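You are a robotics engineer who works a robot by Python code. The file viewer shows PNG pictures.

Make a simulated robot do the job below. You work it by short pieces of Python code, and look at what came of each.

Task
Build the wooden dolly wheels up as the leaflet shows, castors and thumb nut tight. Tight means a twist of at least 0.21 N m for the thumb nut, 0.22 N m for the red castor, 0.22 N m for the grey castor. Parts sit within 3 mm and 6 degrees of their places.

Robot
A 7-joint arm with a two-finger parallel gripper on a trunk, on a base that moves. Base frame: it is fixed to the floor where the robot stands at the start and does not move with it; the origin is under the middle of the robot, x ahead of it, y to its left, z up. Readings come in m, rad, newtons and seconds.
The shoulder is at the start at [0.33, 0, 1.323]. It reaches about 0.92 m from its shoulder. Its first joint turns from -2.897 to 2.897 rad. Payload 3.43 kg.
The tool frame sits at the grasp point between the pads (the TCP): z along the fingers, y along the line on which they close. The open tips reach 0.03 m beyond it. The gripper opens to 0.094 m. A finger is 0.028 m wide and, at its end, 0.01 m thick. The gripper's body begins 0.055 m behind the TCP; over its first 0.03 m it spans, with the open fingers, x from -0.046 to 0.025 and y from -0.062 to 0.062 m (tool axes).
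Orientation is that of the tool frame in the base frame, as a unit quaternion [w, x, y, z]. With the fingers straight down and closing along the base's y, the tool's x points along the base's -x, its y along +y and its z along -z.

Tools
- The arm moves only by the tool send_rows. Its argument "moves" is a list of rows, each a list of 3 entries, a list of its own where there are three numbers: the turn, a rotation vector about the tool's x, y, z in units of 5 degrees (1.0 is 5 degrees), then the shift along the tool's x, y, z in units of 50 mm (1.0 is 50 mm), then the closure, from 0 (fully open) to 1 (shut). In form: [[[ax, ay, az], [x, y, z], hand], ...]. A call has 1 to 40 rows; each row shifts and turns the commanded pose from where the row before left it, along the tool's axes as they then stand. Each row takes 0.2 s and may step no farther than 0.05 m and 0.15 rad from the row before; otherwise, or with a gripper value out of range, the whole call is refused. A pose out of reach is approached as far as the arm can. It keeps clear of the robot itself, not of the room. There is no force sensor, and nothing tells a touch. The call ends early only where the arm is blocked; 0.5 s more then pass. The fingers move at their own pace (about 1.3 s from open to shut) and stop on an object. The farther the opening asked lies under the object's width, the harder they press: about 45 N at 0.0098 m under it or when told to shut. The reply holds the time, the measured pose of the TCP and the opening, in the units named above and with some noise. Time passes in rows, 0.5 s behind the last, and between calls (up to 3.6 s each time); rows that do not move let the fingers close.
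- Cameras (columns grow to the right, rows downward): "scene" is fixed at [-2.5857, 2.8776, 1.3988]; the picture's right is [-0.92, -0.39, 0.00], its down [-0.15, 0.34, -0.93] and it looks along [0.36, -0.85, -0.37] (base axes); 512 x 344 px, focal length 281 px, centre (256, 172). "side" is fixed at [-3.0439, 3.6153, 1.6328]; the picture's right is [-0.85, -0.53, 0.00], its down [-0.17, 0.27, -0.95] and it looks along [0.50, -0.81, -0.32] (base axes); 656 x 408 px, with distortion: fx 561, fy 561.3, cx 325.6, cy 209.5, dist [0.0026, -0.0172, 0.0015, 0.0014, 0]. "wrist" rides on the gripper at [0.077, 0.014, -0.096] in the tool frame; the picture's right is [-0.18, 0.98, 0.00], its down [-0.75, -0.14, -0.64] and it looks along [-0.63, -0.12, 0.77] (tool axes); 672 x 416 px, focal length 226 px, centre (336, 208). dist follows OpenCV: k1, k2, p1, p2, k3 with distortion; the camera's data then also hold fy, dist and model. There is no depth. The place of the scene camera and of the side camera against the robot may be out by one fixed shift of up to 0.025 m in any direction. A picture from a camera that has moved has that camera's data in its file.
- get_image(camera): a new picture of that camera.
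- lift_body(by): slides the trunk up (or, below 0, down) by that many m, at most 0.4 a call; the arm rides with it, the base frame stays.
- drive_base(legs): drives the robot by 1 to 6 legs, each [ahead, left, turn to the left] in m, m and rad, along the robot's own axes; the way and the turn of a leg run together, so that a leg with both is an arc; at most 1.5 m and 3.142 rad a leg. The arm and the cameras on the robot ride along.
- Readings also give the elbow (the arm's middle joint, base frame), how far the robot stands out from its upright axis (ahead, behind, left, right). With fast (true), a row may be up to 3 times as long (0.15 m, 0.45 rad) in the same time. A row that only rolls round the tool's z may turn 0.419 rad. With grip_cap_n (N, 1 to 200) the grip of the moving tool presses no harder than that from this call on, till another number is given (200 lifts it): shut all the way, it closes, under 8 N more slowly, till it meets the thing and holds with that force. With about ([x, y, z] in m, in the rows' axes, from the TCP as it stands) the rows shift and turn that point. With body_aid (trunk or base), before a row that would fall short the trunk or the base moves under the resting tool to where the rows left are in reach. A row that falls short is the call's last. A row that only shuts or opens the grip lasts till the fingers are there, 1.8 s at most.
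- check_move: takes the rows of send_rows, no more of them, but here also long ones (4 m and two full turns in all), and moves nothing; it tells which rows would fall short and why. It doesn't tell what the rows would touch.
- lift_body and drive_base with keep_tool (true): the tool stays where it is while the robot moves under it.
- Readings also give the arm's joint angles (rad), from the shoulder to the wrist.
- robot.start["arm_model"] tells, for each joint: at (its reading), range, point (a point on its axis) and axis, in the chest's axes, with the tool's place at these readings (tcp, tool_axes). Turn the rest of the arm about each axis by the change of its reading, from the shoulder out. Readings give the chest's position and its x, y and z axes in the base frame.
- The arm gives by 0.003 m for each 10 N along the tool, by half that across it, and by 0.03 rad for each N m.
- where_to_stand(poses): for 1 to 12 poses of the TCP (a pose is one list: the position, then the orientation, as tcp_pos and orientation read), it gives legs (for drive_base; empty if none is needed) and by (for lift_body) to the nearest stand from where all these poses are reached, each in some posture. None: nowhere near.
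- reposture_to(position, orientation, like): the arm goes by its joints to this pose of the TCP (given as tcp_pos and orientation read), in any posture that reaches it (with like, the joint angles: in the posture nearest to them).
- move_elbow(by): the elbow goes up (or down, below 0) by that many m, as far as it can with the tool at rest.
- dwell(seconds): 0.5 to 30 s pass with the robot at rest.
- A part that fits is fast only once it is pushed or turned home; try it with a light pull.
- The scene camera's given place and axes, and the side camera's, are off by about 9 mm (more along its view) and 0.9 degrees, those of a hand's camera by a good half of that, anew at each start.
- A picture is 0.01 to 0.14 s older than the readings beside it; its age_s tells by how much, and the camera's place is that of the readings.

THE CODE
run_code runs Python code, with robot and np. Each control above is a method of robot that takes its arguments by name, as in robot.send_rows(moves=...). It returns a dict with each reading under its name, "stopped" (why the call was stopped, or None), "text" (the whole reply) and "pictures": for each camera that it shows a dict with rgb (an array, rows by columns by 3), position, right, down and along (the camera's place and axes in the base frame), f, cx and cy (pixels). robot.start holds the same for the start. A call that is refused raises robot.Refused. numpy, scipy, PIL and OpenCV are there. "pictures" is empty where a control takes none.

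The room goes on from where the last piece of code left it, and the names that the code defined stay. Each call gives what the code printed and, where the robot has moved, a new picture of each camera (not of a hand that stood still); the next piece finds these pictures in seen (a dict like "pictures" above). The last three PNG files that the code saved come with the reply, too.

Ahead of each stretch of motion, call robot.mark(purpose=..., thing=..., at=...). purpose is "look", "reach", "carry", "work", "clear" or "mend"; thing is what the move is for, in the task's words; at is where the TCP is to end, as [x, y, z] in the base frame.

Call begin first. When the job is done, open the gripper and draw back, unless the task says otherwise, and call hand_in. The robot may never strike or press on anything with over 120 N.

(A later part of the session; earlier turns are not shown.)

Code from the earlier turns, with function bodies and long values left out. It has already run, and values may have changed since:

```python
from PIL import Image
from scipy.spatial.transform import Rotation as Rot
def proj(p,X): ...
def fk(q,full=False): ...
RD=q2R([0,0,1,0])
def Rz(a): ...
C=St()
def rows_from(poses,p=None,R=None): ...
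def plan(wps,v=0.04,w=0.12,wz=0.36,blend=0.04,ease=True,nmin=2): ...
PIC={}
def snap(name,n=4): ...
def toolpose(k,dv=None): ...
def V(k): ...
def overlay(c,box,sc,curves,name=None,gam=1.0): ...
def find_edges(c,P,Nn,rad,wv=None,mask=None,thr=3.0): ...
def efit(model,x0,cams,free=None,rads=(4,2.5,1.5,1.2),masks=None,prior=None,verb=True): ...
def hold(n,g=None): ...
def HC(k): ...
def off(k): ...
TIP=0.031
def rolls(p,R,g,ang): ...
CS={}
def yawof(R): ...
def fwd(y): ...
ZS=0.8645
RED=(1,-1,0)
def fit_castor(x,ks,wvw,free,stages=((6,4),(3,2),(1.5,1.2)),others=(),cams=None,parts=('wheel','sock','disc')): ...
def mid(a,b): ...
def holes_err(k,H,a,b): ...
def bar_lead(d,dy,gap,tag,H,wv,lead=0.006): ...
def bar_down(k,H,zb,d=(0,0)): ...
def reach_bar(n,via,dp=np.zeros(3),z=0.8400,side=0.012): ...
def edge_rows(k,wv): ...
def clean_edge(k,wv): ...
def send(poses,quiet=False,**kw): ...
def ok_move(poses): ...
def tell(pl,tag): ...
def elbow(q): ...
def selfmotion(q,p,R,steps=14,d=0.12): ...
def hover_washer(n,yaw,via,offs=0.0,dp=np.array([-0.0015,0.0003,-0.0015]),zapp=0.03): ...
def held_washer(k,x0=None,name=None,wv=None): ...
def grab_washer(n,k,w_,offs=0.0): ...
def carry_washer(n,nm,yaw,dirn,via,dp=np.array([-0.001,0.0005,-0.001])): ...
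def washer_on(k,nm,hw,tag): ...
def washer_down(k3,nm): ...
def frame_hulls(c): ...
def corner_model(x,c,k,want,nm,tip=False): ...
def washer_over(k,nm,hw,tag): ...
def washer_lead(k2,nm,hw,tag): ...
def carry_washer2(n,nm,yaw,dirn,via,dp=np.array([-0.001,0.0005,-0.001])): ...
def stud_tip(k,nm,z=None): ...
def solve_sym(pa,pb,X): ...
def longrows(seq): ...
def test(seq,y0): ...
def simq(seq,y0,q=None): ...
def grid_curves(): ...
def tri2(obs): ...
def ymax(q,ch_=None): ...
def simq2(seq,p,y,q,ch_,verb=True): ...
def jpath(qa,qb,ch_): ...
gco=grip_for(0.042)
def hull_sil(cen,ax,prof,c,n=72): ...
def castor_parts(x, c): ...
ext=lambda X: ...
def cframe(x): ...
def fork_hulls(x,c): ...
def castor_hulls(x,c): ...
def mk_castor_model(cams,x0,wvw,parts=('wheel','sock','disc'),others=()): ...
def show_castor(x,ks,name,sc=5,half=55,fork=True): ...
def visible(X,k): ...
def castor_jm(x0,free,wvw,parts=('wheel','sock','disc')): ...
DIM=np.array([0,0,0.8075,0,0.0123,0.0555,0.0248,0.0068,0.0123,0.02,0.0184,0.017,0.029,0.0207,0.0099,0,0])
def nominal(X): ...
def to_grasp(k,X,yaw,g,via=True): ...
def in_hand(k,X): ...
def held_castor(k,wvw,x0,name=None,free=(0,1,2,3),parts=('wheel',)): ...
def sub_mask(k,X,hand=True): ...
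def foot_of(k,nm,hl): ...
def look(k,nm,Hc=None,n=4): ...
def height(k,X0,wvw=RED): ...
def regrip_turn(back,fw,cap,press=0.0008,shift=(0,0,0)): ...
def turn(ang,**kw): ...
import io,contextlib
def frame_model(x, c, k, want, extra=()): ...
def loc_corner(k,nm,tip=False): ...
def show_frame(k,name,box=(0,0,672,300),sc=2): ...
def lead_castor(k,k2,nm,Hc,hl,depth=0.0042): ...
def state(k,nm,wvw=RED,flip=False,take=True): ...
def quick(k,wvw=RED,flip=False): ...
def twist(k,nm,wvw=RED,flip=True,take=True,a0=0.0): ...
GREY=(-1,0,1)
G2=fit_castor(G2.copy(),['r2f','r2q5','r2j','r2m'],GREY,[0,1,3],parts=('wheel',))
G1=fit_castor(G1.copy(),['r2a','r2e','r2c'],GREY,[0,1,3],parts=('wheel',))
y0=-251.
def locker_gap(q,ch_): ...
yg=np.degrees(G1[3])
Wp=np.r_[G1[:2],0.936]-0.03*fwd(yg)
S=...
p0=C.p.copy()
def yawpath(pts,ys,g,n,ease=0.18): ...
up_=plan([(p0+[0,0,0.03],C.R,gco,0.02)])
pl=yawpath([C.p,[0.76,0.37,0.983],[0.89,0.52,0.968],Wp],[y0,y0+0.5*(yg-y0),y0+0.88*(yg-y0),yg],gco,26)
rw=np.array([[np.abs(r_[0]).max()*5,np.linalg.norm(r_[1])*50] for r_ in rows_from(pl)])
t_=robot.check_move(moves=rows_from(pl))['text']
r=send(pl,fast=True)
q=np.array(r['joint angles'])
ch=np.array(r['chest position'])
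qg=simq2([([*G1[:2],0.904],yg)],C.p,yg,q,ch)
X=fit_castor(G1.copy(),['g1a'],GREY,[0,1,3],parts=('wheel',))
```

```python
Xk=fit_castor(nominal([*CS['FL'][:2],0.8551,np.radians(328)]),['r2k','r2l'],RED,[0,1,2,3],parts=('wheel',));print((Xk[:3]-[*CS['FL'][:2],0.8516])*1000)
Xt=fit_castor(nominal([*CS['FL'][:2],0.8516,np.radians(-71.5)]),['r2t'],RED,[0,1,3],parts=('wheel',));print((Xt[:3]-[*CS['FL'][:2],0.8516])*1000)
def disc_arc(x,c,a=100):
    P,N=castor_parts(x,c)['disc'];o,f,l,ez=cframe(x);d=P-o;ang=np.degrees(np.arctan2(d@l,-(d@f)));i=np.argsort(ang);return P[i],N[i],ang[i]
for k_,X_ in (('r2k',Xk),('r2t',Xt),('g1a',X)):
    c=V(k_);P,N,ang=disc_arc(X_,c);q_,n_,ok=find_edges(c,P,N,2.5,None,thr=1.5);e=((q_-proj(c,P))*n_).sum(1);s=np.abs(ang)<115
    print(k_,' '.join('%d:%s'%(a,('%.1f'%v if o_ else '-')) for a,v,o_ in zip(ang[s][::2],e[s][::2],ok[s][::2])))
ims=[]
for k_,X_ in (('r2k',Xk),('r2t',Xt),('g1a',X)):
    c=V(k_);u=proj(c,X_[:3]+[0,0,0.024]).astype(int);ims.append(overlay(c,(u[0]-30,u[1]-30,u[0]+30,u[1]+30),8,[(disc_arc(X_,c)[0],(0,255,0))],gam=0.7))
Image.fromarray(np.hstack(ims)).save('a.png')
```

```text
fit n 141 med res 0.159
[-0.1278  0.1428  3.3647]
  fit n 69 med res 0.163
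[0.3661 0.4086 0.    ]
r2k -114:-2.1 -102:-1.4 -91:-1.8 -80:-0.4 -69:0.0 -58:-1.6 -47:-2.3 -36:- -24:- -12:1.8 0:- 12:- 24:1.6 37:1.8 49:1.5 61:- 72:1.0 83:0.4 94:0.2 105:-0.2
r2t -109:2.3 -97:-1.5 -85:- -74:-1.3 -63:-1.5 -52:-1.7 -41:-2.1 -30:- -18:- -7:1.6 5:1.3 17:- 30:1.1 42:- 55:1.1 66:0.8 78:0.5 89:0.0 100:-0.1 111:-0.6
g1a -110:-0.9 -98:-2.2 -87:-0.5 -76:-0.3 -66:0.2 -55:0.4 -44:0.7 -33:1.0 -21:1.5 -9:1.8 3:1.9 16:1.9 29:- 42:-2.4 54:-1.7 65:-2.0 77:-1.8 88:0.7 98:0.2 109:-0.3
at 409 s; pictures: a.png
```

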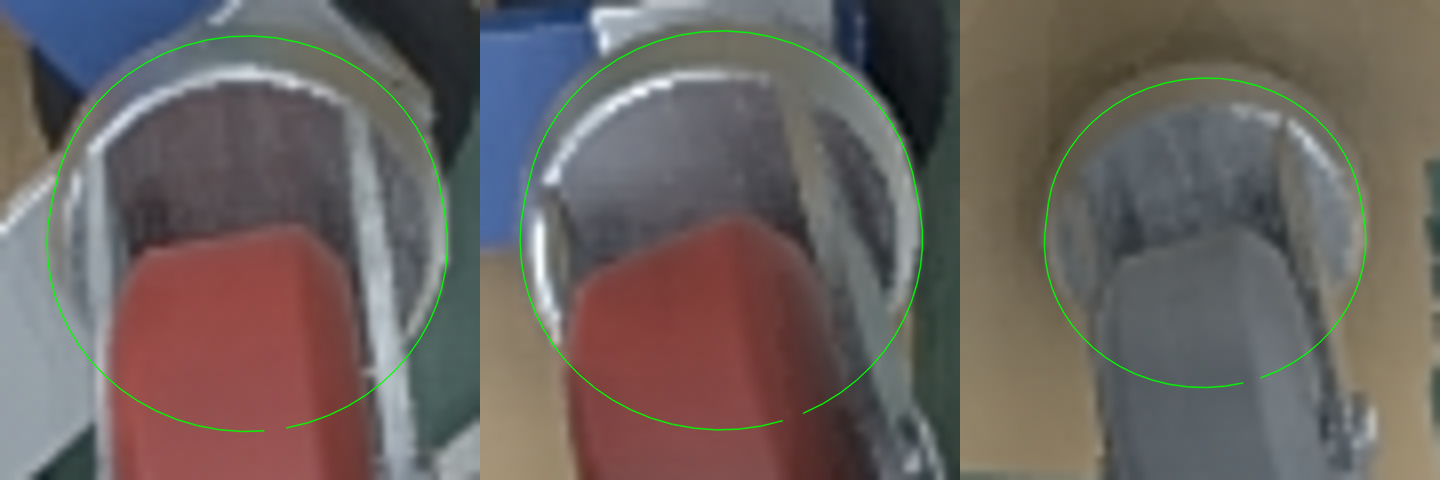

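```python
DIM[11]=0.0160
G1=nominal(X);Xt_=G1.copy();yg=np.degrees(G1[3]);Xt_[:2]+=0.0002*fwd(yg+90)[:2]-0.0003*fwd(yg)[:2]
r=to_grasp('g1a',Xt_,yg,gco);print(r['stands out'][2]+r['robot x, y, heading'][1])
snap('g1b',6);print(off('g1b'))
X=fit_castor(G1.copy(),['g1b'],GREY,[0,1,3],parts=('wheel',));rel=in_hand('g1b',X);print('axis-tcp',(X[:2]-toolpose('g1b')[0][:2])*1000)
def rim_check(c,X_):
    P,N,ang=disc_arc(X_,c);q_,n_,ok=find_edges(c,P,N,2.0,None,thr=1.5);e=((q_-proj(c,P))*n_).sum(1);s=np.abs(ang)<110
    print(' '.join('%d:%s'%(a,('%.1f'%v if o_ else '-')) for a,v,o_ in zip(ang[s][::2],e[s][::2],ok[s][::2])))
rim_check(V('g1b'),X);Xk[11]=0.016;rim_check(V('r2k'),Xk)
show_castor(X,['g1b'],'a.png',sc=7,half=65)
```

```text
t 410.7 stop None tcp [0.96   0.6447 0.9052] err mm [1.5 1.2 1.9] rot err deg [ 0.06 -0.32 -0.05] w 0.0421
   q [-1.3, 0.752, 0.963, 1.037, -0.597, -1.532, -1.452] chest [0.5497, 0.2703, 1.4087]
0.7464999999999999
(array([-0.0007,  0.0023,  0.0013]), array([ 0.0012, -0.0005, -0.0009]))
  fit n 23 med res 0.065
socket foot in hand mm [ -0.16  -0.19 -97.18] wheel dir -0.57 axis [ 0.05 -0.06]
axis-tcp [0.2889 0.0405]
-104:-1.3 -93:-0.9 -82:-0.5 -71:0.4 -60:0.3 -49:0.5 -38:0.7 -26:0.7 -14:0.9 -1:0.9 10:0.9 23:1.1 35:1.0 47:0.9 59:- 70:- 81:-1.4 92:- 103:-
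-108:-1.5 -97:-1.7 -86:-0.5 -75:-0.2 -64:- -53:0.5 -42:0.5 -30:0.5 -18:0.3 -6:0.8 6:0.6 18:0.0 31:0.3 43:- 55:- 66:- 77:0.5 88:0.4 99:0.1
at 411 s; pictures: scene, wrist, side, a.png
```

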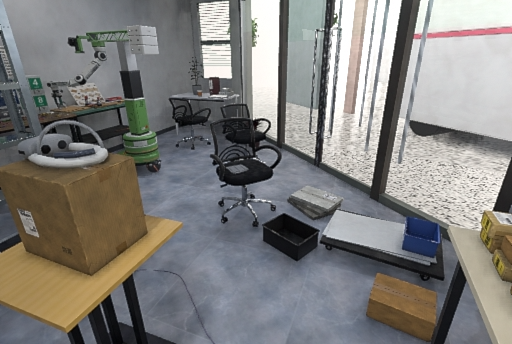

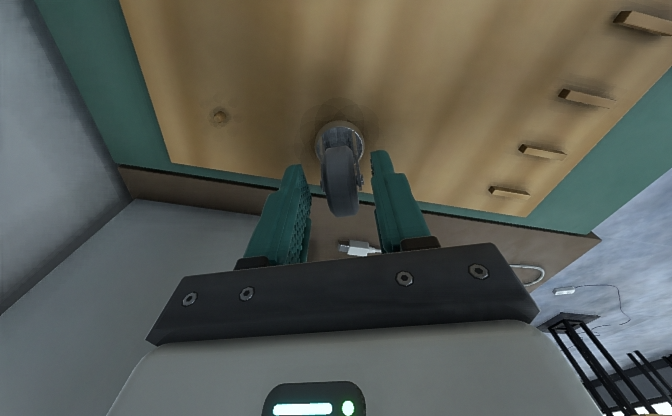

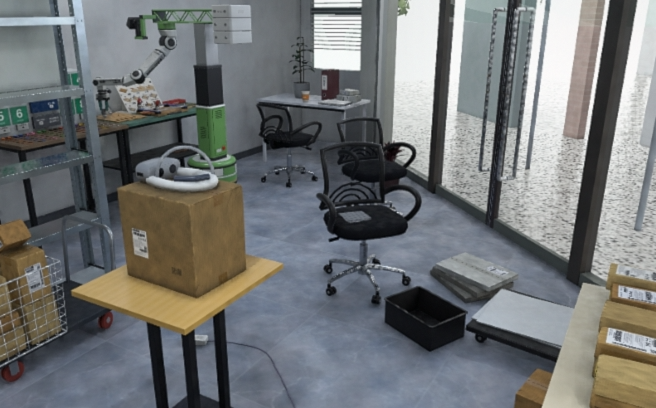

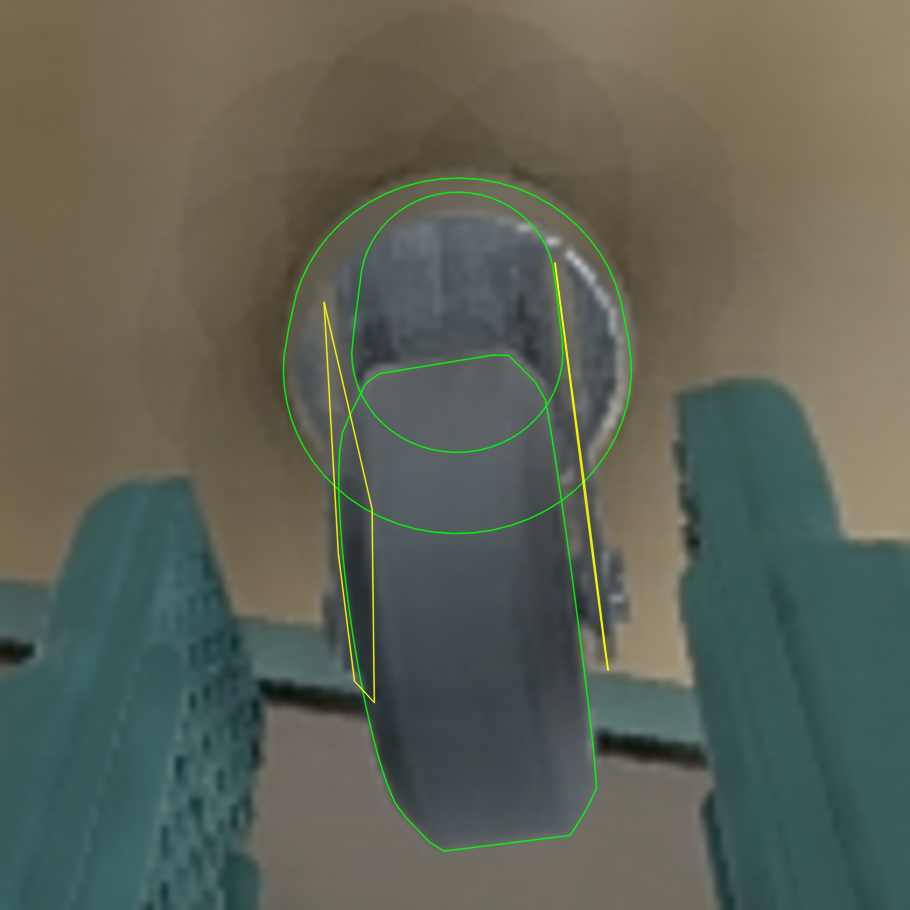

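```python
r=send(hold(1,1.0),grip_cap_n=30)
snap('g1c',6)
H=nominal([-0.0005,-0.0004,-0.0968,0.0]);hc=HC('g1c');rim_check(hc,H)
ims=[overlay(HC(k_),(305,110,375,225),7,[(np.vstack([P,P[:1]]),(0,255,0)) for n_,(P,N) in castor_parts(H,hc).items() if n_!='sock'],gam=0.7) for k_ in ('g1b','g1c')]
Image.fromarray(np.hstack(ims)).save('a.png')
y0=yawof(C.R);q=np.array(C.last['joint angles']);S=[*CS['FR'][:2],0.95]
for ys in (115,125,135,145):
    post=[(C.p+[0,0,0.03],y0),([0.92,0.57,0.975],y0),([0.815,0.33,0.985],y0),([0.86,0.12,0.985],y0+0.5*(ys-y0)),(S,ys),(S,ys-360),(S,ys-40)]
    print(ys);test(post,y0)
for ye in (-250,-260,-270):print(ye);test(post[:4]+[(S,130),(S,ye)],y0)
```

```text
t 412.3 stop None tcp [0.9601 0.6447 0.905 ] err mm [1.6 1.2 1.7] rot err deg [-0.22 -0.13  0.11] w 0.0194
   q [-1.297, 0.752, 0.962, 1.033, -0.597, -1.532, -1.452] chest [0.5496, 0.2703, 1.4088]
-109:-0.8 -98:-0.9 -87:-0.5 -76:-0.0 -65:0.7 -54:0.7 -43:0.7 -31:0.7 -19:0.8 -7:0.8 5:1.0 17:0.7 30:0.8 42:0.7 54:- 65:- 76:-1.9 87:0.5 98:-1.5 109:-1.3
115
every row is in reach
125
every row is in reach
135
every row is in reach
145
would fall short: row 4, 5 (row 4: joint 6, 7 at its end (1 is at the shoulder); short by 0.02 m and 0.035 rad; another posture of the arm reaches the last pose; with body_aid the robot looks for a place from which the rows are in reach)
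-250
would fall short: row 4 (row 4: joint 6, 7 at its end (1 is at the shoulder); short by 0.02 m and 0.035 rad; another posture of the arm reaches the last pose; with body_aid the robot looks for a place from which the rows are in reach)
-260
would fall short: row 4, 9 (row 4: joint 6, 7 at its end (1 is at the shoulder); short by 0.02 m and 0.035 rad; another posture of the arm reaches the last pose; with body_aid the robot looks for a place from which the rows are in reach)
-270
would fall short: row 4, 9 (row 4: joint 6, 7 at its end (1 is at the shoulder); short by 0.02 m and 0.035 rad; another posture of the arm reaches the last pose; with body_aid the robot looks for a place from which the rows are in reach)
at 412 s; pictures: scene, wrist, side, a.png
```

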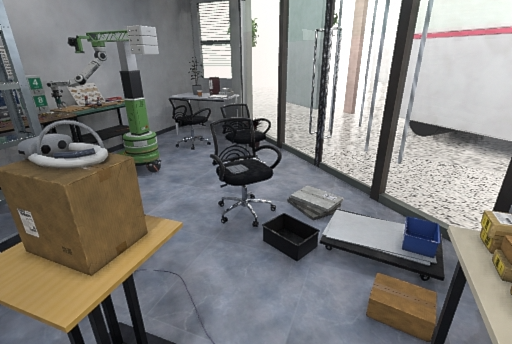

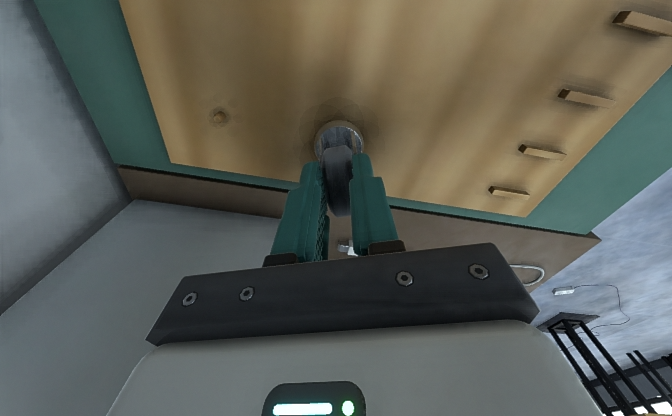

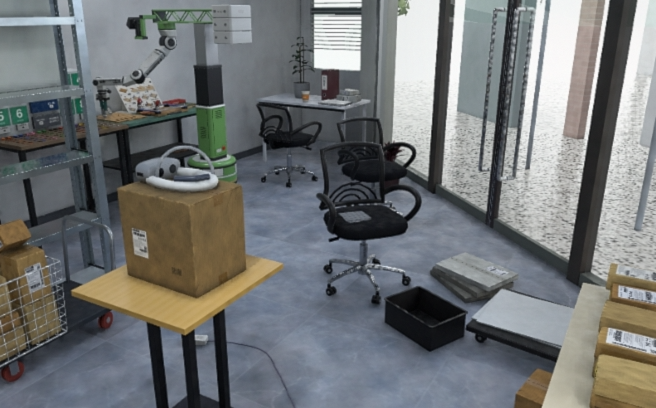

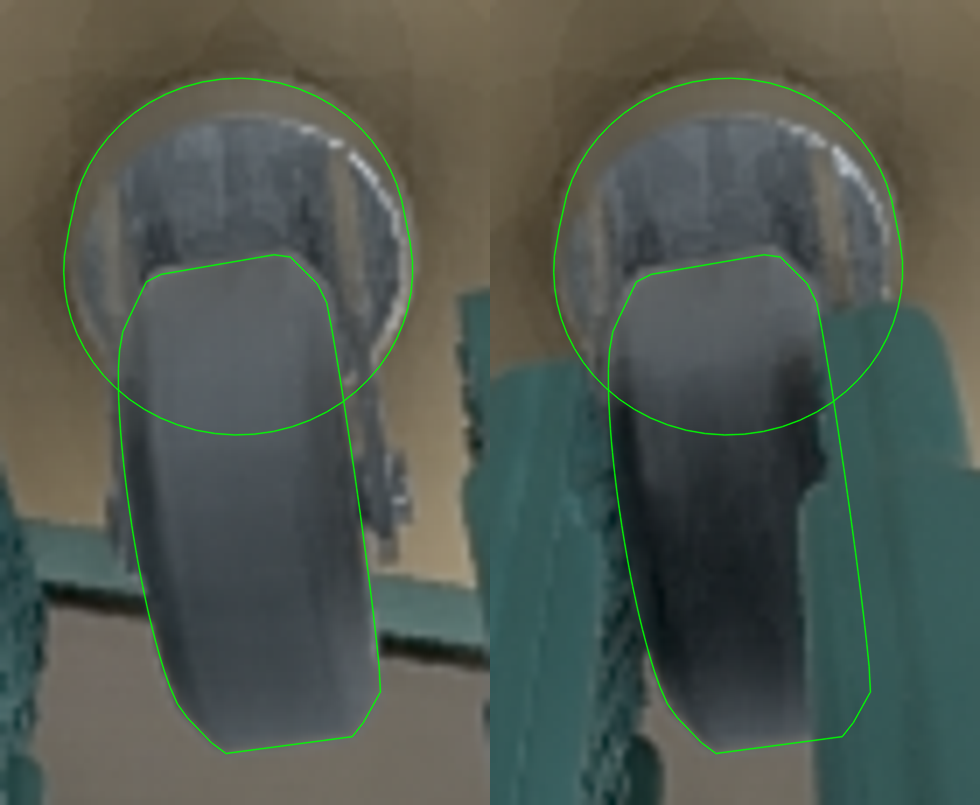

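```python
robot.mark(purpose='carry',thing='grey castor',at=[*CS['FR'][:2],0.953])
HL=np.array([-0.0006,-0.0004,-0.0968]);ys=128;Rr=Rz(ys)@RD;p0=C.p.copy()
tg=np.r_[CS['FR'][:2],ZS+0.004+0.0968]-np.array([-0.001,0.0007,0.001])-(Rz(ys)@HL)*[1,1,0]
pl=plan([(p0+[0,0,0.03],C.R,1.0,0.02),(np.array([0.925,0.575,0.972]),C.R,1.0),(np.array([0.818,0.34,0.982]),Rz(110)@RD,1.0),(np.array([0.835,0.20,0.982]),Rz(110)@RD,1.0),(tg+[-0.012,0.024,0.014],Rz(124)@RD,1.0,0.04),(tg,Rr,1.0,0.014)],blend=0.02,v=0.042,w=0.145);print(len(pl))
ok_move(pl);t_=robot.check_move(moves=(rows_from(pl)+[[[0,0,24],[0,0,0],1.0]]*3))['text'];print(t_)
r=send(pl);print(r['elbow'])
k='g1d';look(k,'FR',H,6)
d=foot_of(k,'FR',HL);show_frame(k,'a.png');rim_check(HC(k),H)
overlay(HC(k),(295,90,385,225),7,[(np.vstack([P,P[:1]]),(0,255,0)) for n_,(P,N) in castor_parts(H,HC(k)).items() if n_!='sock'],'b.png',gam=0.7);
```

```text
22
every row is in reach
t 417.2 stop None tcp [ 0.9309 -0.0051  0.9644] err mm [0.5 1.7 0.1] rot err deg [ 0.1  -0.05 -0.21] w 0.0194
   q [-0.066, 0.457, 0.777, 1.611, -0.337, -1.93, -3.011] chest [0.5497, 0.2701, 1.4091]
[0.7385, 0.2546, 1.0873]
{'g1d': 45}
   g1d feat 45 edges 360 dv [-0.36  0.09 -0.19] [ 0.036 -0.001 -0.036] sd [0.08 0.05 0.05] [0.017 0.026 0.011]
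g1d foot-tip mm [-1.07  1.21  4.26] true-cmd [-1.82  1.77  1.26] [ 0.08  0.15 -0.28]
-109:-1.8 -98:-1.3 -87:-1.1 -76:1.2 -65:0.9 -54:0.9 -43:1.1 -31:1.1 -19:- -7:- 5:0.4 17:- 30:0.8 42:0.7 54:0.6 65:0.5 76:- 87:-1.7 98:- 109:-
at 417 s; pictures: scene, wrist, side, a.png, b.png
```

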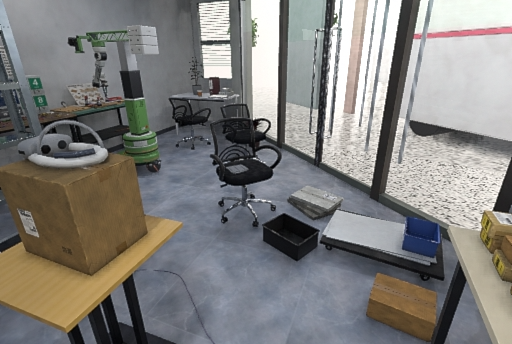

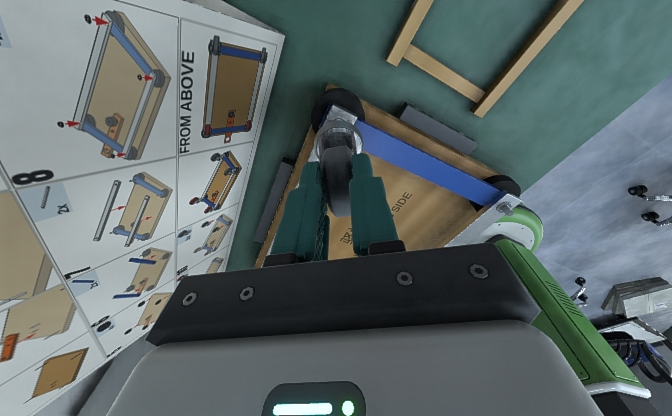

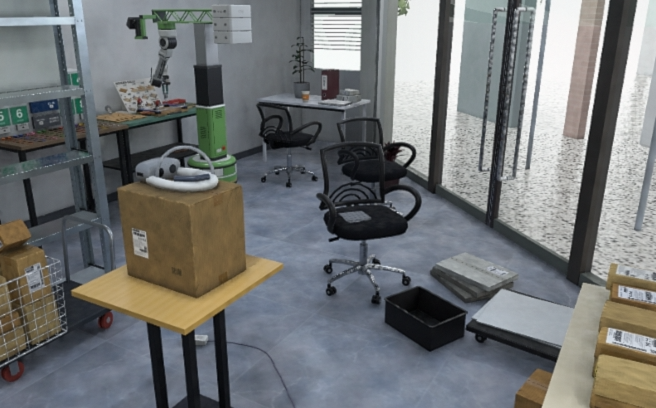

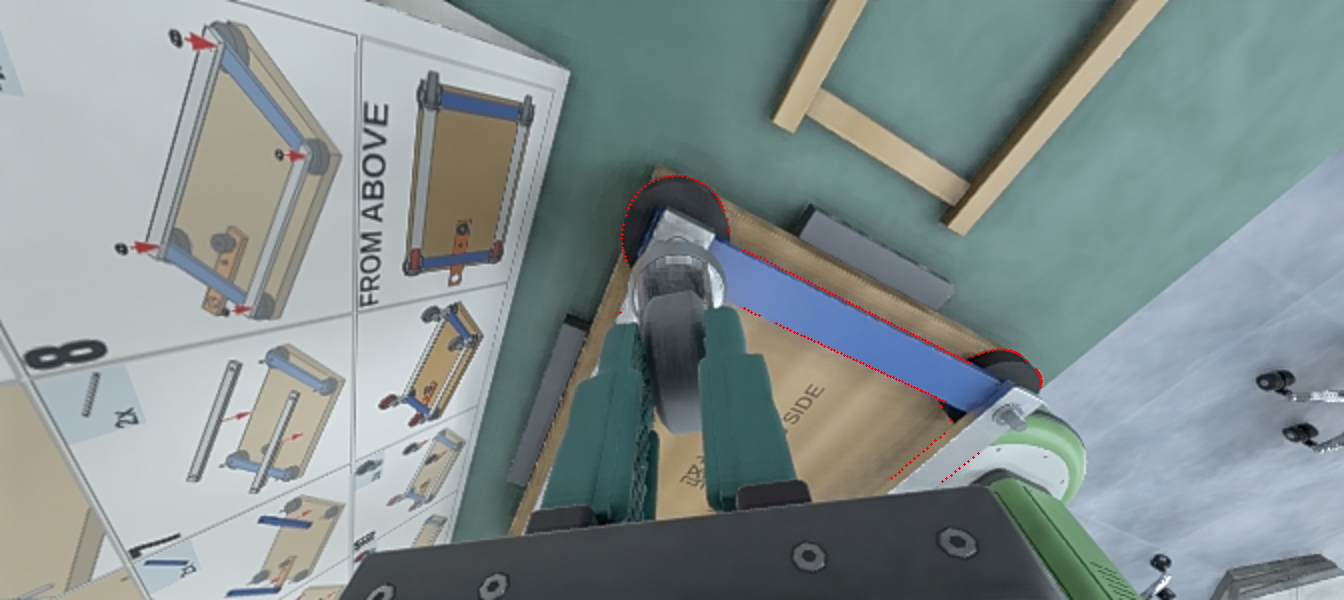

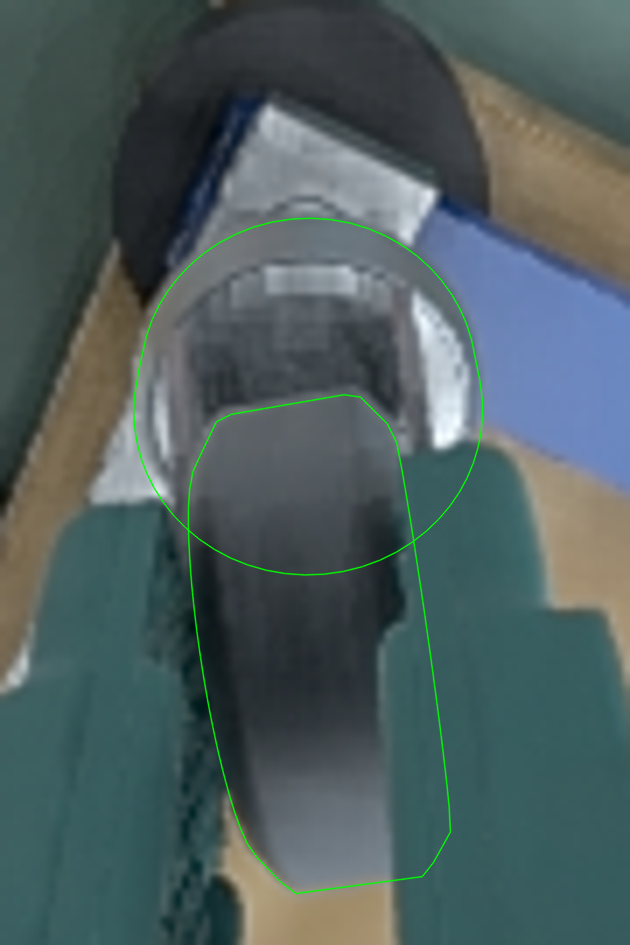

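```python
d=lead_castor('g1d','g1e','FR',H,HL,depth=0.0045);rim_check(HC('g1e'),H)
```

```text
g1d foot-tip mm [-1.07  1.21  4.26] true-cmd [-1.82  1.77  1.26] [ 0.08  0.15 -0.28]
{'g1e': 44}
   g1e feat 44 edges 348 dv [ 0.99 -0.08 -0.11] [-0.008 -0.1    0.048] sd [0.07 0.05 0.05] [0.016 0.026 0.012]
g1e foot-tip mm [ 0.21 -0.17 -3.99] true-cmd [-1.45  1.47  1.77] [ 0.16  0.24 -0.28]
give 0.51
-109:0.4 -98:-1.2 -87:-1.1 -76:0.2 -65:0.8 -54:0.8 -43:1.0 -31:1.3 -19:1.1 -7:0.5 5:1.2 17:0.6 30:1.0 42:0.7 54:0.6 65:0.5 76:- 87:-1.7 98:- 109:-
at 418 s; pictures: scene, wrist, side
```

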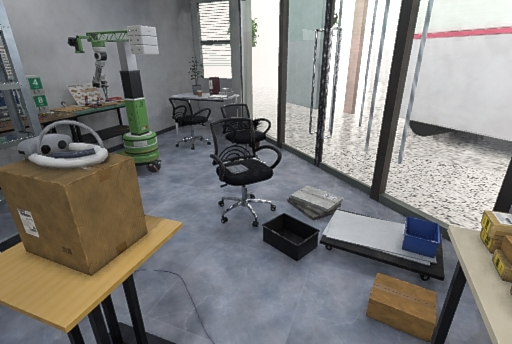

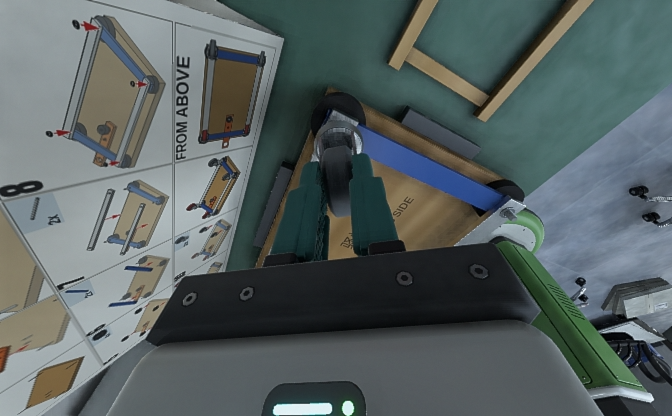

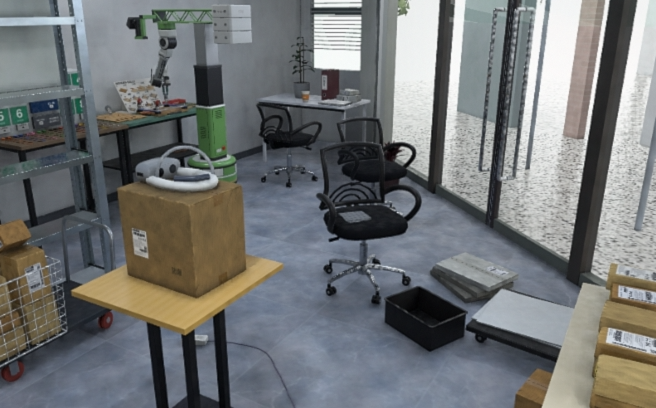

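```python
a=C.p.copy()
send([(a-[0,0,z],C.R,C.g) for z in (0.0015,0.0035,0.005)],quiet=True)
look('g1f','FR',H);d=foot_of('g1f','FR',HL);rim_check(HC('g1f'),H)
```

```text
{'g1f': 41}
   g1f feat 41 edges 346 dv [-0.08 -1.2   0.53] [0.014 0.011 0.048] sd [0.07 0.04 0.05] [0.017 0.027 0.012]
g1f foot-tip mm [-0.26  0.52 -8.29] true-cmd [-1.99  2.18  2.47] [ 0.15  0.2  -0.27]
-109:0.4 -98:-1.2 -87:-0.9 -76:0.2 -65:0.9 -54:1.0 -43:1.2 -31:1.5 -19:1.1 -7:1.0 5:1.0 17:1.1 30:0.8 42:0.7 54:0.6 65:0.4 76:- 87:-1.8 98:- 109:-
at 419 s; pictures: scene, wrist, side
```

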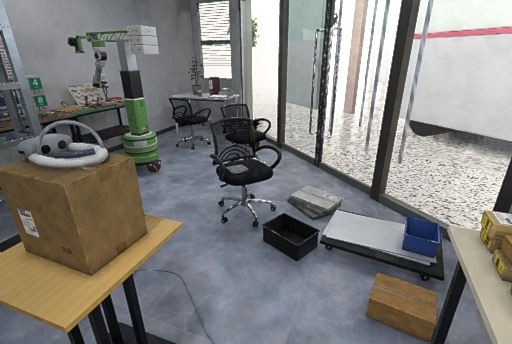

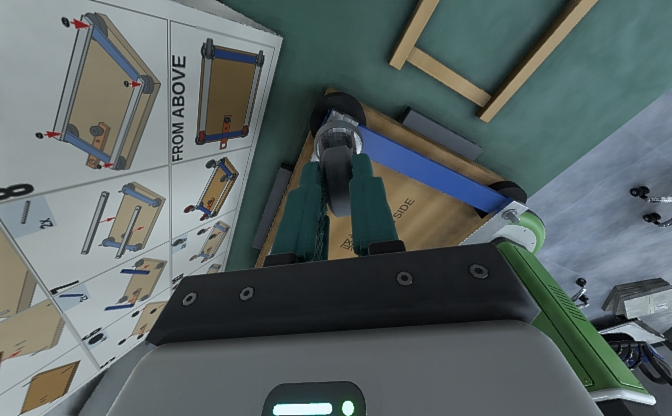

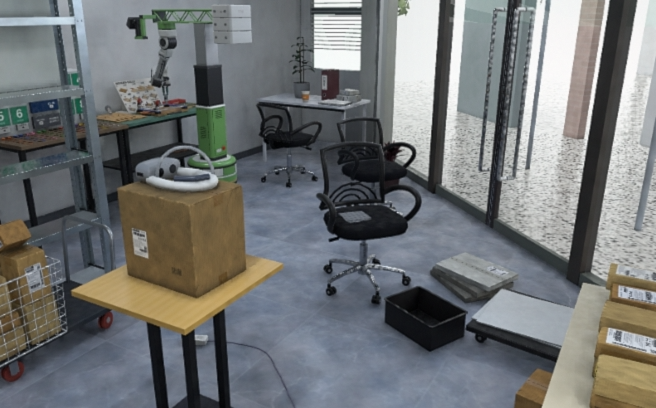

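```python
robot.mark(purpose='work',thing='grey castor',at=list(C.p-[0,0,0.005]))
ab=[float(v) for v in RD.T@np.array([-0.0006,-0.0004,0])]
b=C.p-[0,0,0.0011]
pl=[(b,C.R,1.0)]+rolls(b,C.R,1.0,-360)
t_=robot.check_move(moves=rows_from(pl),about=ab)['text'];print(t_);assert 'every row' in t_
r=send(pl,grip_cap_n=22,about=ab);print(r['elbow'])
look('g1g','FR',H);d=foot_of('g1g','FR',HL);rim_check(HC('g1g'),H);print('tcp-stud',(toolpose('g1g')[0][:2]-CS['FR'][:2])*1000)
pl=rolls(C.p,C.R,0,360);pl+=rolls(C.p,pl[-1][1],0,-360);tell(pl,'next')
```

```text
every row is in reach
t 423.1 stop None tcp [ 0.9313 -0.0061  0.9504] err mm [-0.2  2.   1. ] rot err deg [-0.    0.26  0.46] w 0.0194
   q [-0.195, 1.208, 1.855, 1.442, -1.234, -1.262, 2.691] chest [0.5502, 0.2699, 1.4091]
[0.8935, 0.3009, 1.2684]
{'g1g': 41}
   g1g feat 41 edges 341 dv [ 0.76  0.3  -0.26] [-0.001  0.047  0.033] sd [0.07 0.04 0.05] [0.016 0.028 0.012]
g1g foot-tip mm [-0.38  0.41 -9.84] true-cmd [-1.92  2.23  2.02] [0.05 0.31 0.34]
-109:-1.6 -98:-0.8 -87:-0.6 -76:- -65:- -54:1.0 -43:1.2 -31:1.4 -19:1.1 -7:1.9 5:0.8 17:0.6 30:0.8 42:0.5 54:0.2 65:-0.1 76:- 87:-1.6 98:-1.1 109:-0.6
tcp-stud [-0.5394  0.5495]
next -> every row is in reach
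at 423 s; pictures: scene, wrist, side
```

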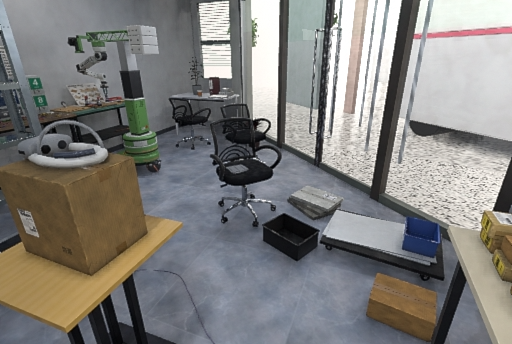

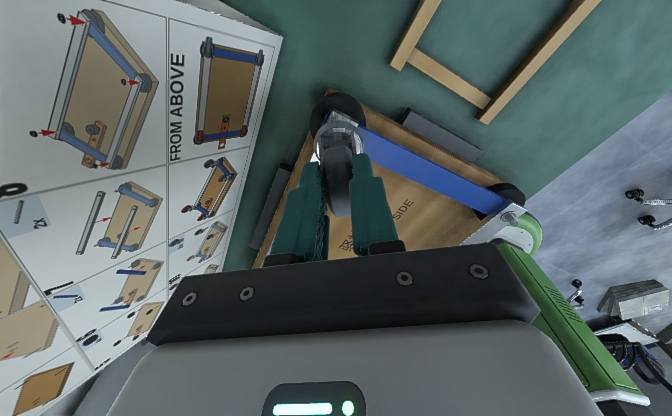

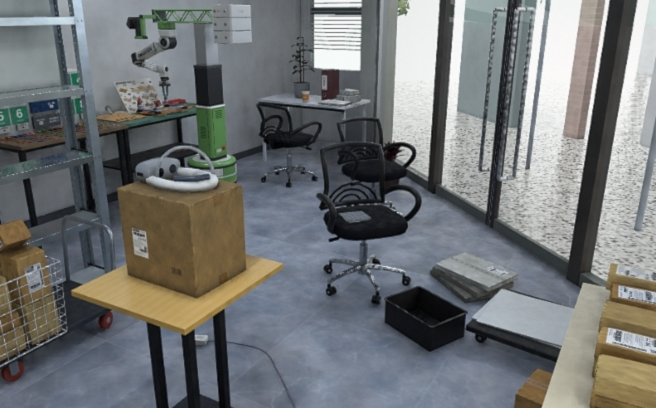

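```python
def gstate(k,nm,flip=True,take=True,wvw=GREY):
    if take:snap(k,4)
    with contextlib.redirect_stdout(io.StringIO()):
        Hh=nominal([-0.0003,-0.0004,-0.0963,0.0 if flip else np.pi]);sub_mask(k,Hh);loc_corner(k,nm)
    t,Rt=toolpose(k);yh=np.arctan2(*(Rt@RD.T)[[1,0],0]);X=nominal([*CS[nm][:2],t[2]-0.0963,yh+Hh[3]]);c=V(k);o,f,l,ez=cframe(X)
    # the tread's far or near end, between the fingers
    def md(x,c_):
        Xx=X.copy();Xx[2]=x[0];P,N=castor_parts(Xx,c_)['wheel'];return [(P[ii],N[ii],None)]
    P,N=castor_parts(X,c)['wheel'];s=((N@f)>0.5)&(np.abs((P-o)@l+(0.002 if flip else 0))<0.0045);ii=np.nonzero(s)[0];ii=ii[np.argsort((P[ii]-o)@l)]
    z=efit(md,[X[2]],[c],rads=(3,1.5),verb=False)[0] if len(ii)>2 else np.nan
    oo=off(k);print('>>',k,'yaw %.1f'%yawof(PIC[k]['cR']),'gap %.2f'%((z-0.8516)*1000),'hand z %.4f'%t[2],'w',PIC[k]['w'],'lag %.2f'%np.degrees(oo[1][2]),'true-cmd',np.round(oo[0]*1000,1),'tcp-stud',np.round((t[:2]-CS[nm][:2])*1000,2),'tips above foot %.1f'%((t[2]-TIP-z)*1000),len(ii))
for k_ in ('g1f','g1g'):gstate(k_,'FR',take=False)
r=regrip_turn(360,360,18,press=0.0011,shift=(0.0004,-0.0004,0.0));gstate('g1h','FR')
```

```text
>> g1f yaw 128.0 gap 4.83 hand z 0.9530 w 0.0194 lag -0.27 true-cmd [-2.   2.2  2.5] tcp-stud [-0.61  0.49] tips above foot 65.6 5
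>> g1g yaw 128.0 gap 3.97 hand z 0.9515 w 0.0194 lag 0.34 true-cmd [-1.9  2.2  2. ] tcp-stud [-0.54  0.56] tips above foot 64.9 5
t 436.5 stop None tcp [ 0.9315 -0.0085  0.9488] err mm [-0.4 -0.   0.5] rot err deg [ 0.15  0.05 -0.05] w 0.0196
   q [-0.19, 1.208, 1.854, 1.438, -1.23, -1.262, 2.697] chest [0.5486, 0.2696, 1.4074]
>> g1h yaw 128.0 gap 2.83 hand z 0.9496 w 0.0196 lag -0.09 true-cmd [-1.3  1.2  1.2] tcp-stud [ 0.46 -0.87] tips above foot 64.1 5
at 436 s; pictures: scene, wrist, side
```

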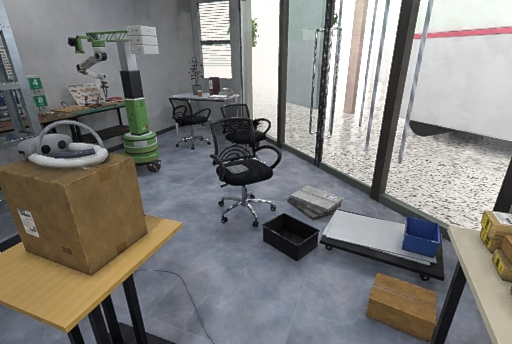

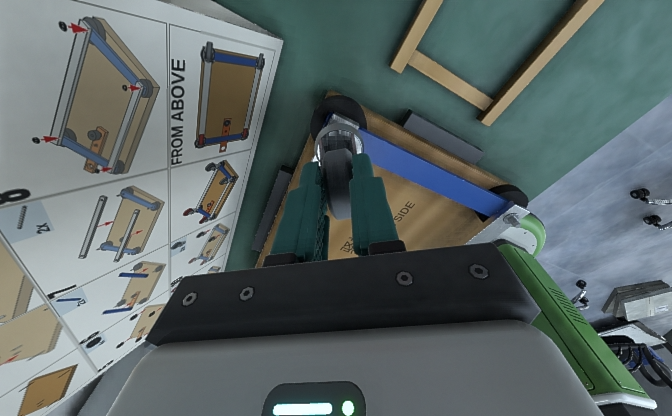

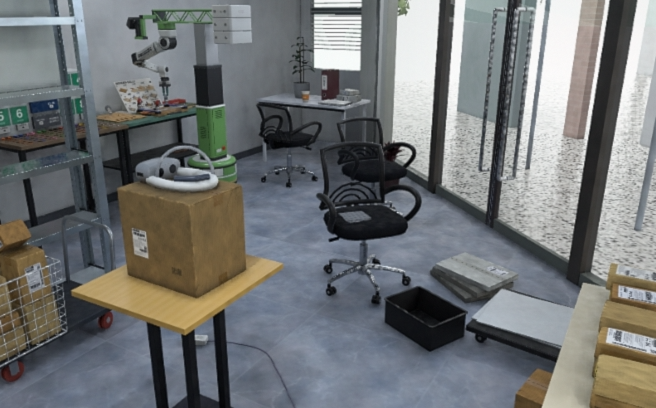

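```python
r=regrip_turn(360,360,12,press=0.0009,shift=(-0.0002,0.0004,0.0005));gstate('g1i','FR')
```

```text
t 450.8 stop None tcp [ 0.933  -0.0084  0.9482] err mm [ 1.3 -0.3  0.3] rot err deg [0.15 0.31 0.05] w 0.0197
   q [-0.188, 1.213, 1.862, 1.433, -1.241, -1.253, 2.698] chest [0.5487, 0.2696, 1.4072]
>> g1i yaw 128.0 gap 1.54 hand z 0.9485 w 0.0197 lag -0.11 true-cmd [-1.4  1.2  0.5] tcp-stud [ 0.22 -0.45] tips above foot 64.3 5
at 451 s; pictures: scene, wrist, side
```

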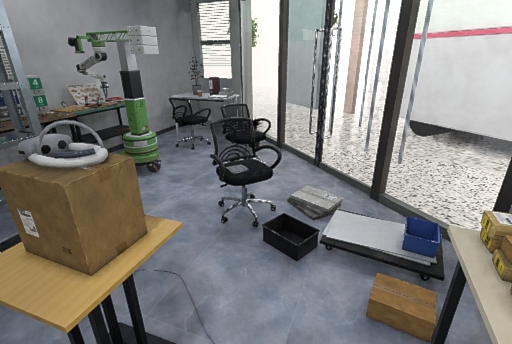

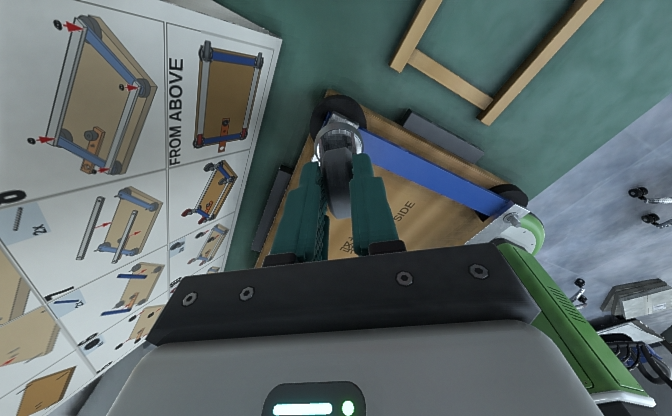

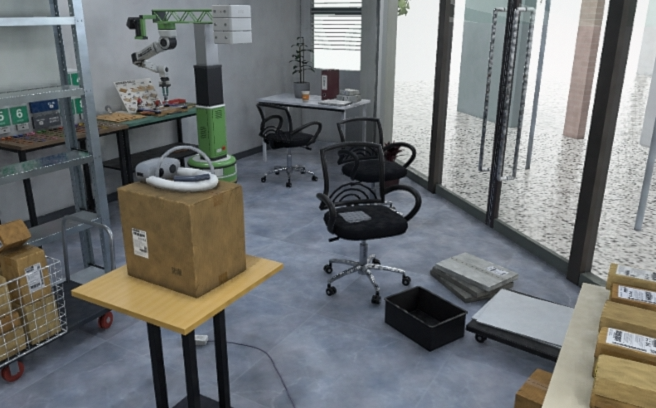

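```python
r=regrip_turn(360,300,10,press=0.0009,shift=(0,0.0001,0.0003));gstate('g1j','FR')
```

```text
t 464.6 stop None tcp [ 0.9331 -0.0079  0.9486] err mm [1.4 0.1 1.3] rot err deg [-0.02  0.23 -0.32] w 0.0197
   q [-0.225, 1.112, 1.747, 1.442, -1.129, -1.358, 1.702] chest [0.5508, 0.2701, 1.4089]
>> g1j yaw -172.0 gap 0.82 hand z 0.9492 w 0.0197 lag -0.34 true-cmd [-1.1  0.9  1.8] tcp-stud [ 0.46 -0.63] tips above foot 65.7 5
at 465 s; pictures: scene, wrist, side
```

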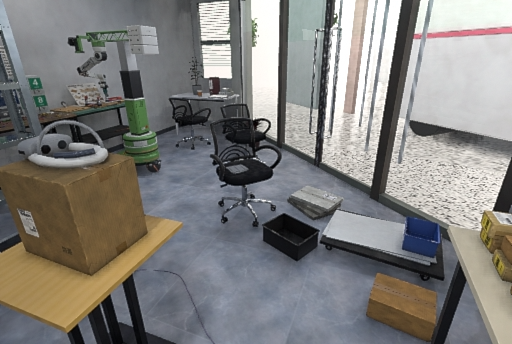

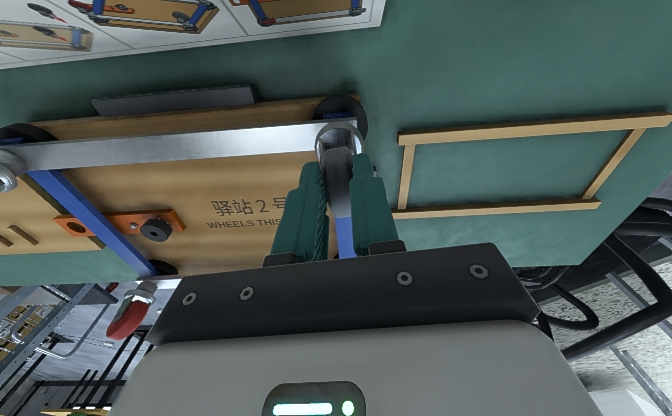

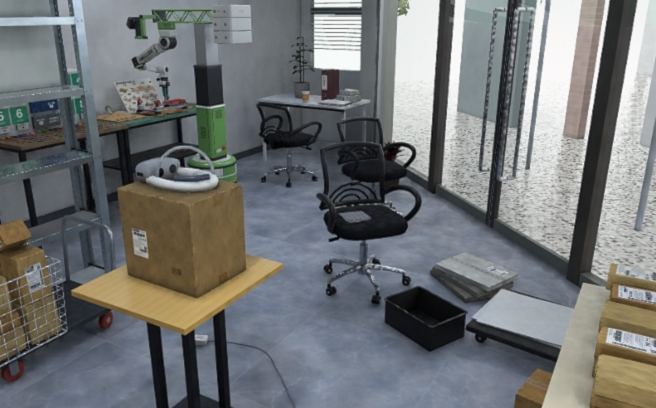

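```python
r=regrip_turn(180,90,10,press=0.0003,shift=(-0.0002,0.0003,0.0));tot=1470
def wl(k):
    p=snap(k,3);lg=np.degrees(Rot.from_matrix(p['R']@p['cR'].T).as_rotvec())[2];print('>>',k,'yaw %.1f'%yawof(C.R),'w',p['w'],'lag %.2f'%lg,'q7',p['q'][6]);return p['w']
w=wl('g1k0');i=0
while w<0.0204 and i<4:
    i+=1;turn(20);tot+=20;w=wl('g1k%d'%i)
print('total',tot);kk='g1k%d'%i;overlay(HC(kk),(280,90,400,210),7,[],'a.png',gam=0.7);
```

```text
t 475.0 stop None tcp [ 0.9304 -0.0069  0.9497] err mm [-1.1  0.8  2.7] rot err deg [-0.25  0.06  0.03] w 0.0203
   q [-0.267, 0.935, 1.548, 1.47, -0.939, -1.524, 0.22] chest [0.5507, 0.27, 1.4088]
>> g1k0 yaw -82.0 w 0.0203 lag 0.03 q7 0.22
>> g1k1 yaw -102.0 w 0.0225 lag 0.07 q7 0.534
total 1490
at 476 s; pictures: scene, wrist, side, a.png
```

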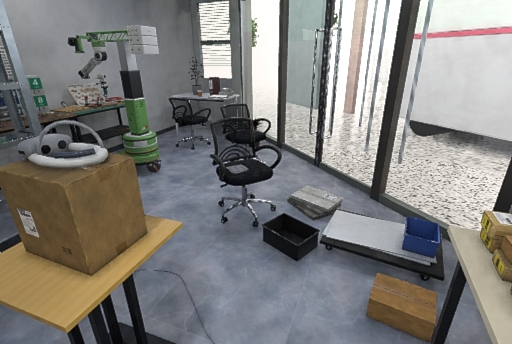

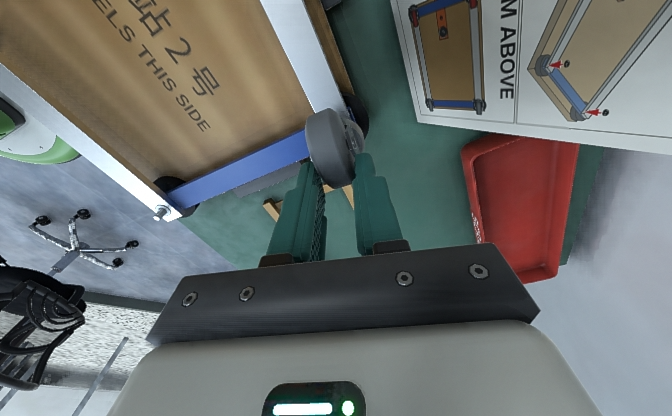

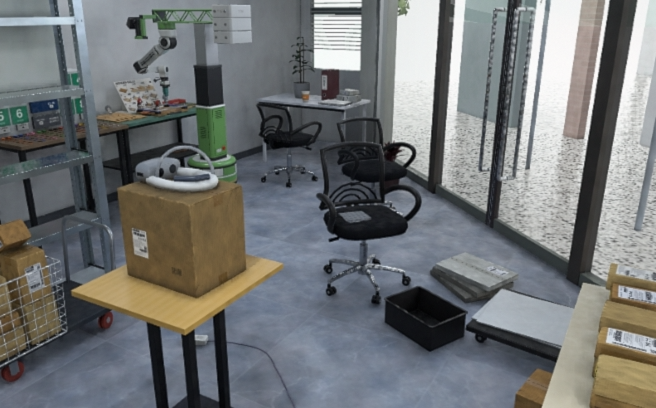

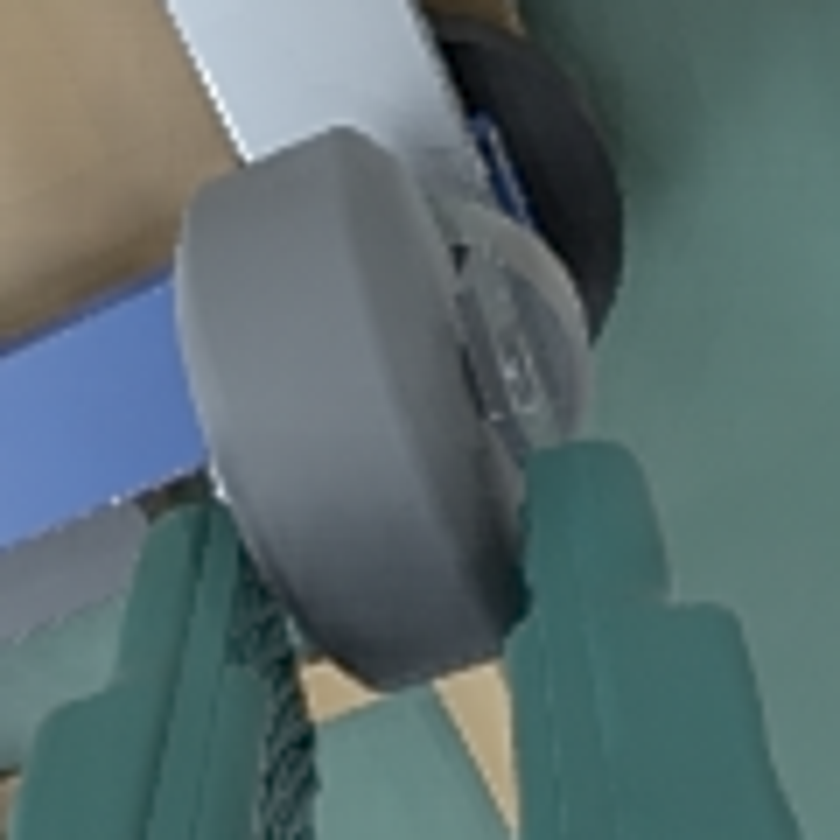

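```python
def lagof(k,nm,a,take=True,flip=False):
    if take:snap(k,5)
    with contextlib.redirect_stdout(io.StringIO()):
        Hh=nominal([-0.0005,-0.0004,-0.0975,(0.0 if flip else np.pi)+np.radians(a)])
        Hh=fit_castor(Hh,[k],None,[0,1,3],cams=[HC(k)],parts=('wheel',),stages=((4,3),(2,),(1.5,1.2)));sub_mask(k,Hh);loc_corner(k,nm)
    p=PIC[k];o=off(k);t,Rt=toolpose(k);yh=np.degrees(np.arctan2(*(Rt@RD.T)[[1,0],0]));ang=np.degrees(Hh[3])-(0 if flip else 180)
    print('>>',k,'cmd yaw %.1f'%yawof(p['cR']),'lag %.2f'%np.degrees(o[1][2]),'(read %.2f)'%np.degrees(Rot.from_matrix(p['R']@p['cR'].T).as_rotvec())[2],'wheel in hand %.1f'%ang,'wheel world %.1f'%(yh+np.degrees(Hh[3])),'w',p['w'],'true-cmd',np.round(o[0]*1000,1));return Hh
Hh=lagof(kk,'FR',11,take=False)
pl=[(C.p.copy(),Rz(-a)@C.R,1.0) for a in (0.5,4,8)];ok_move(pl)
send(pl,quiet=True,grip_cap_n=20)
Hh=lagof('g1l','FR',13);show_castor(Hh,[HC('g1l')],'a.png',sc=7,half=60)
```

```text
>> g1k1 cmd yaw -102.0 lag 0.06 (read 0.07) wheel in hand 11.5 wheel world 89.6 w 0.0225 true-cmd [-2.  -0.3  2.3]
>> g1l cmd yaw -110.0 lag 0.62 (read 0.62) wheel in hand 15.9 wheel world 86.5 w 0.0235 true-cmd [-2.9 -0.7  2.4]
at 477 s; pictures: scene, wrist, side, a.png
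```

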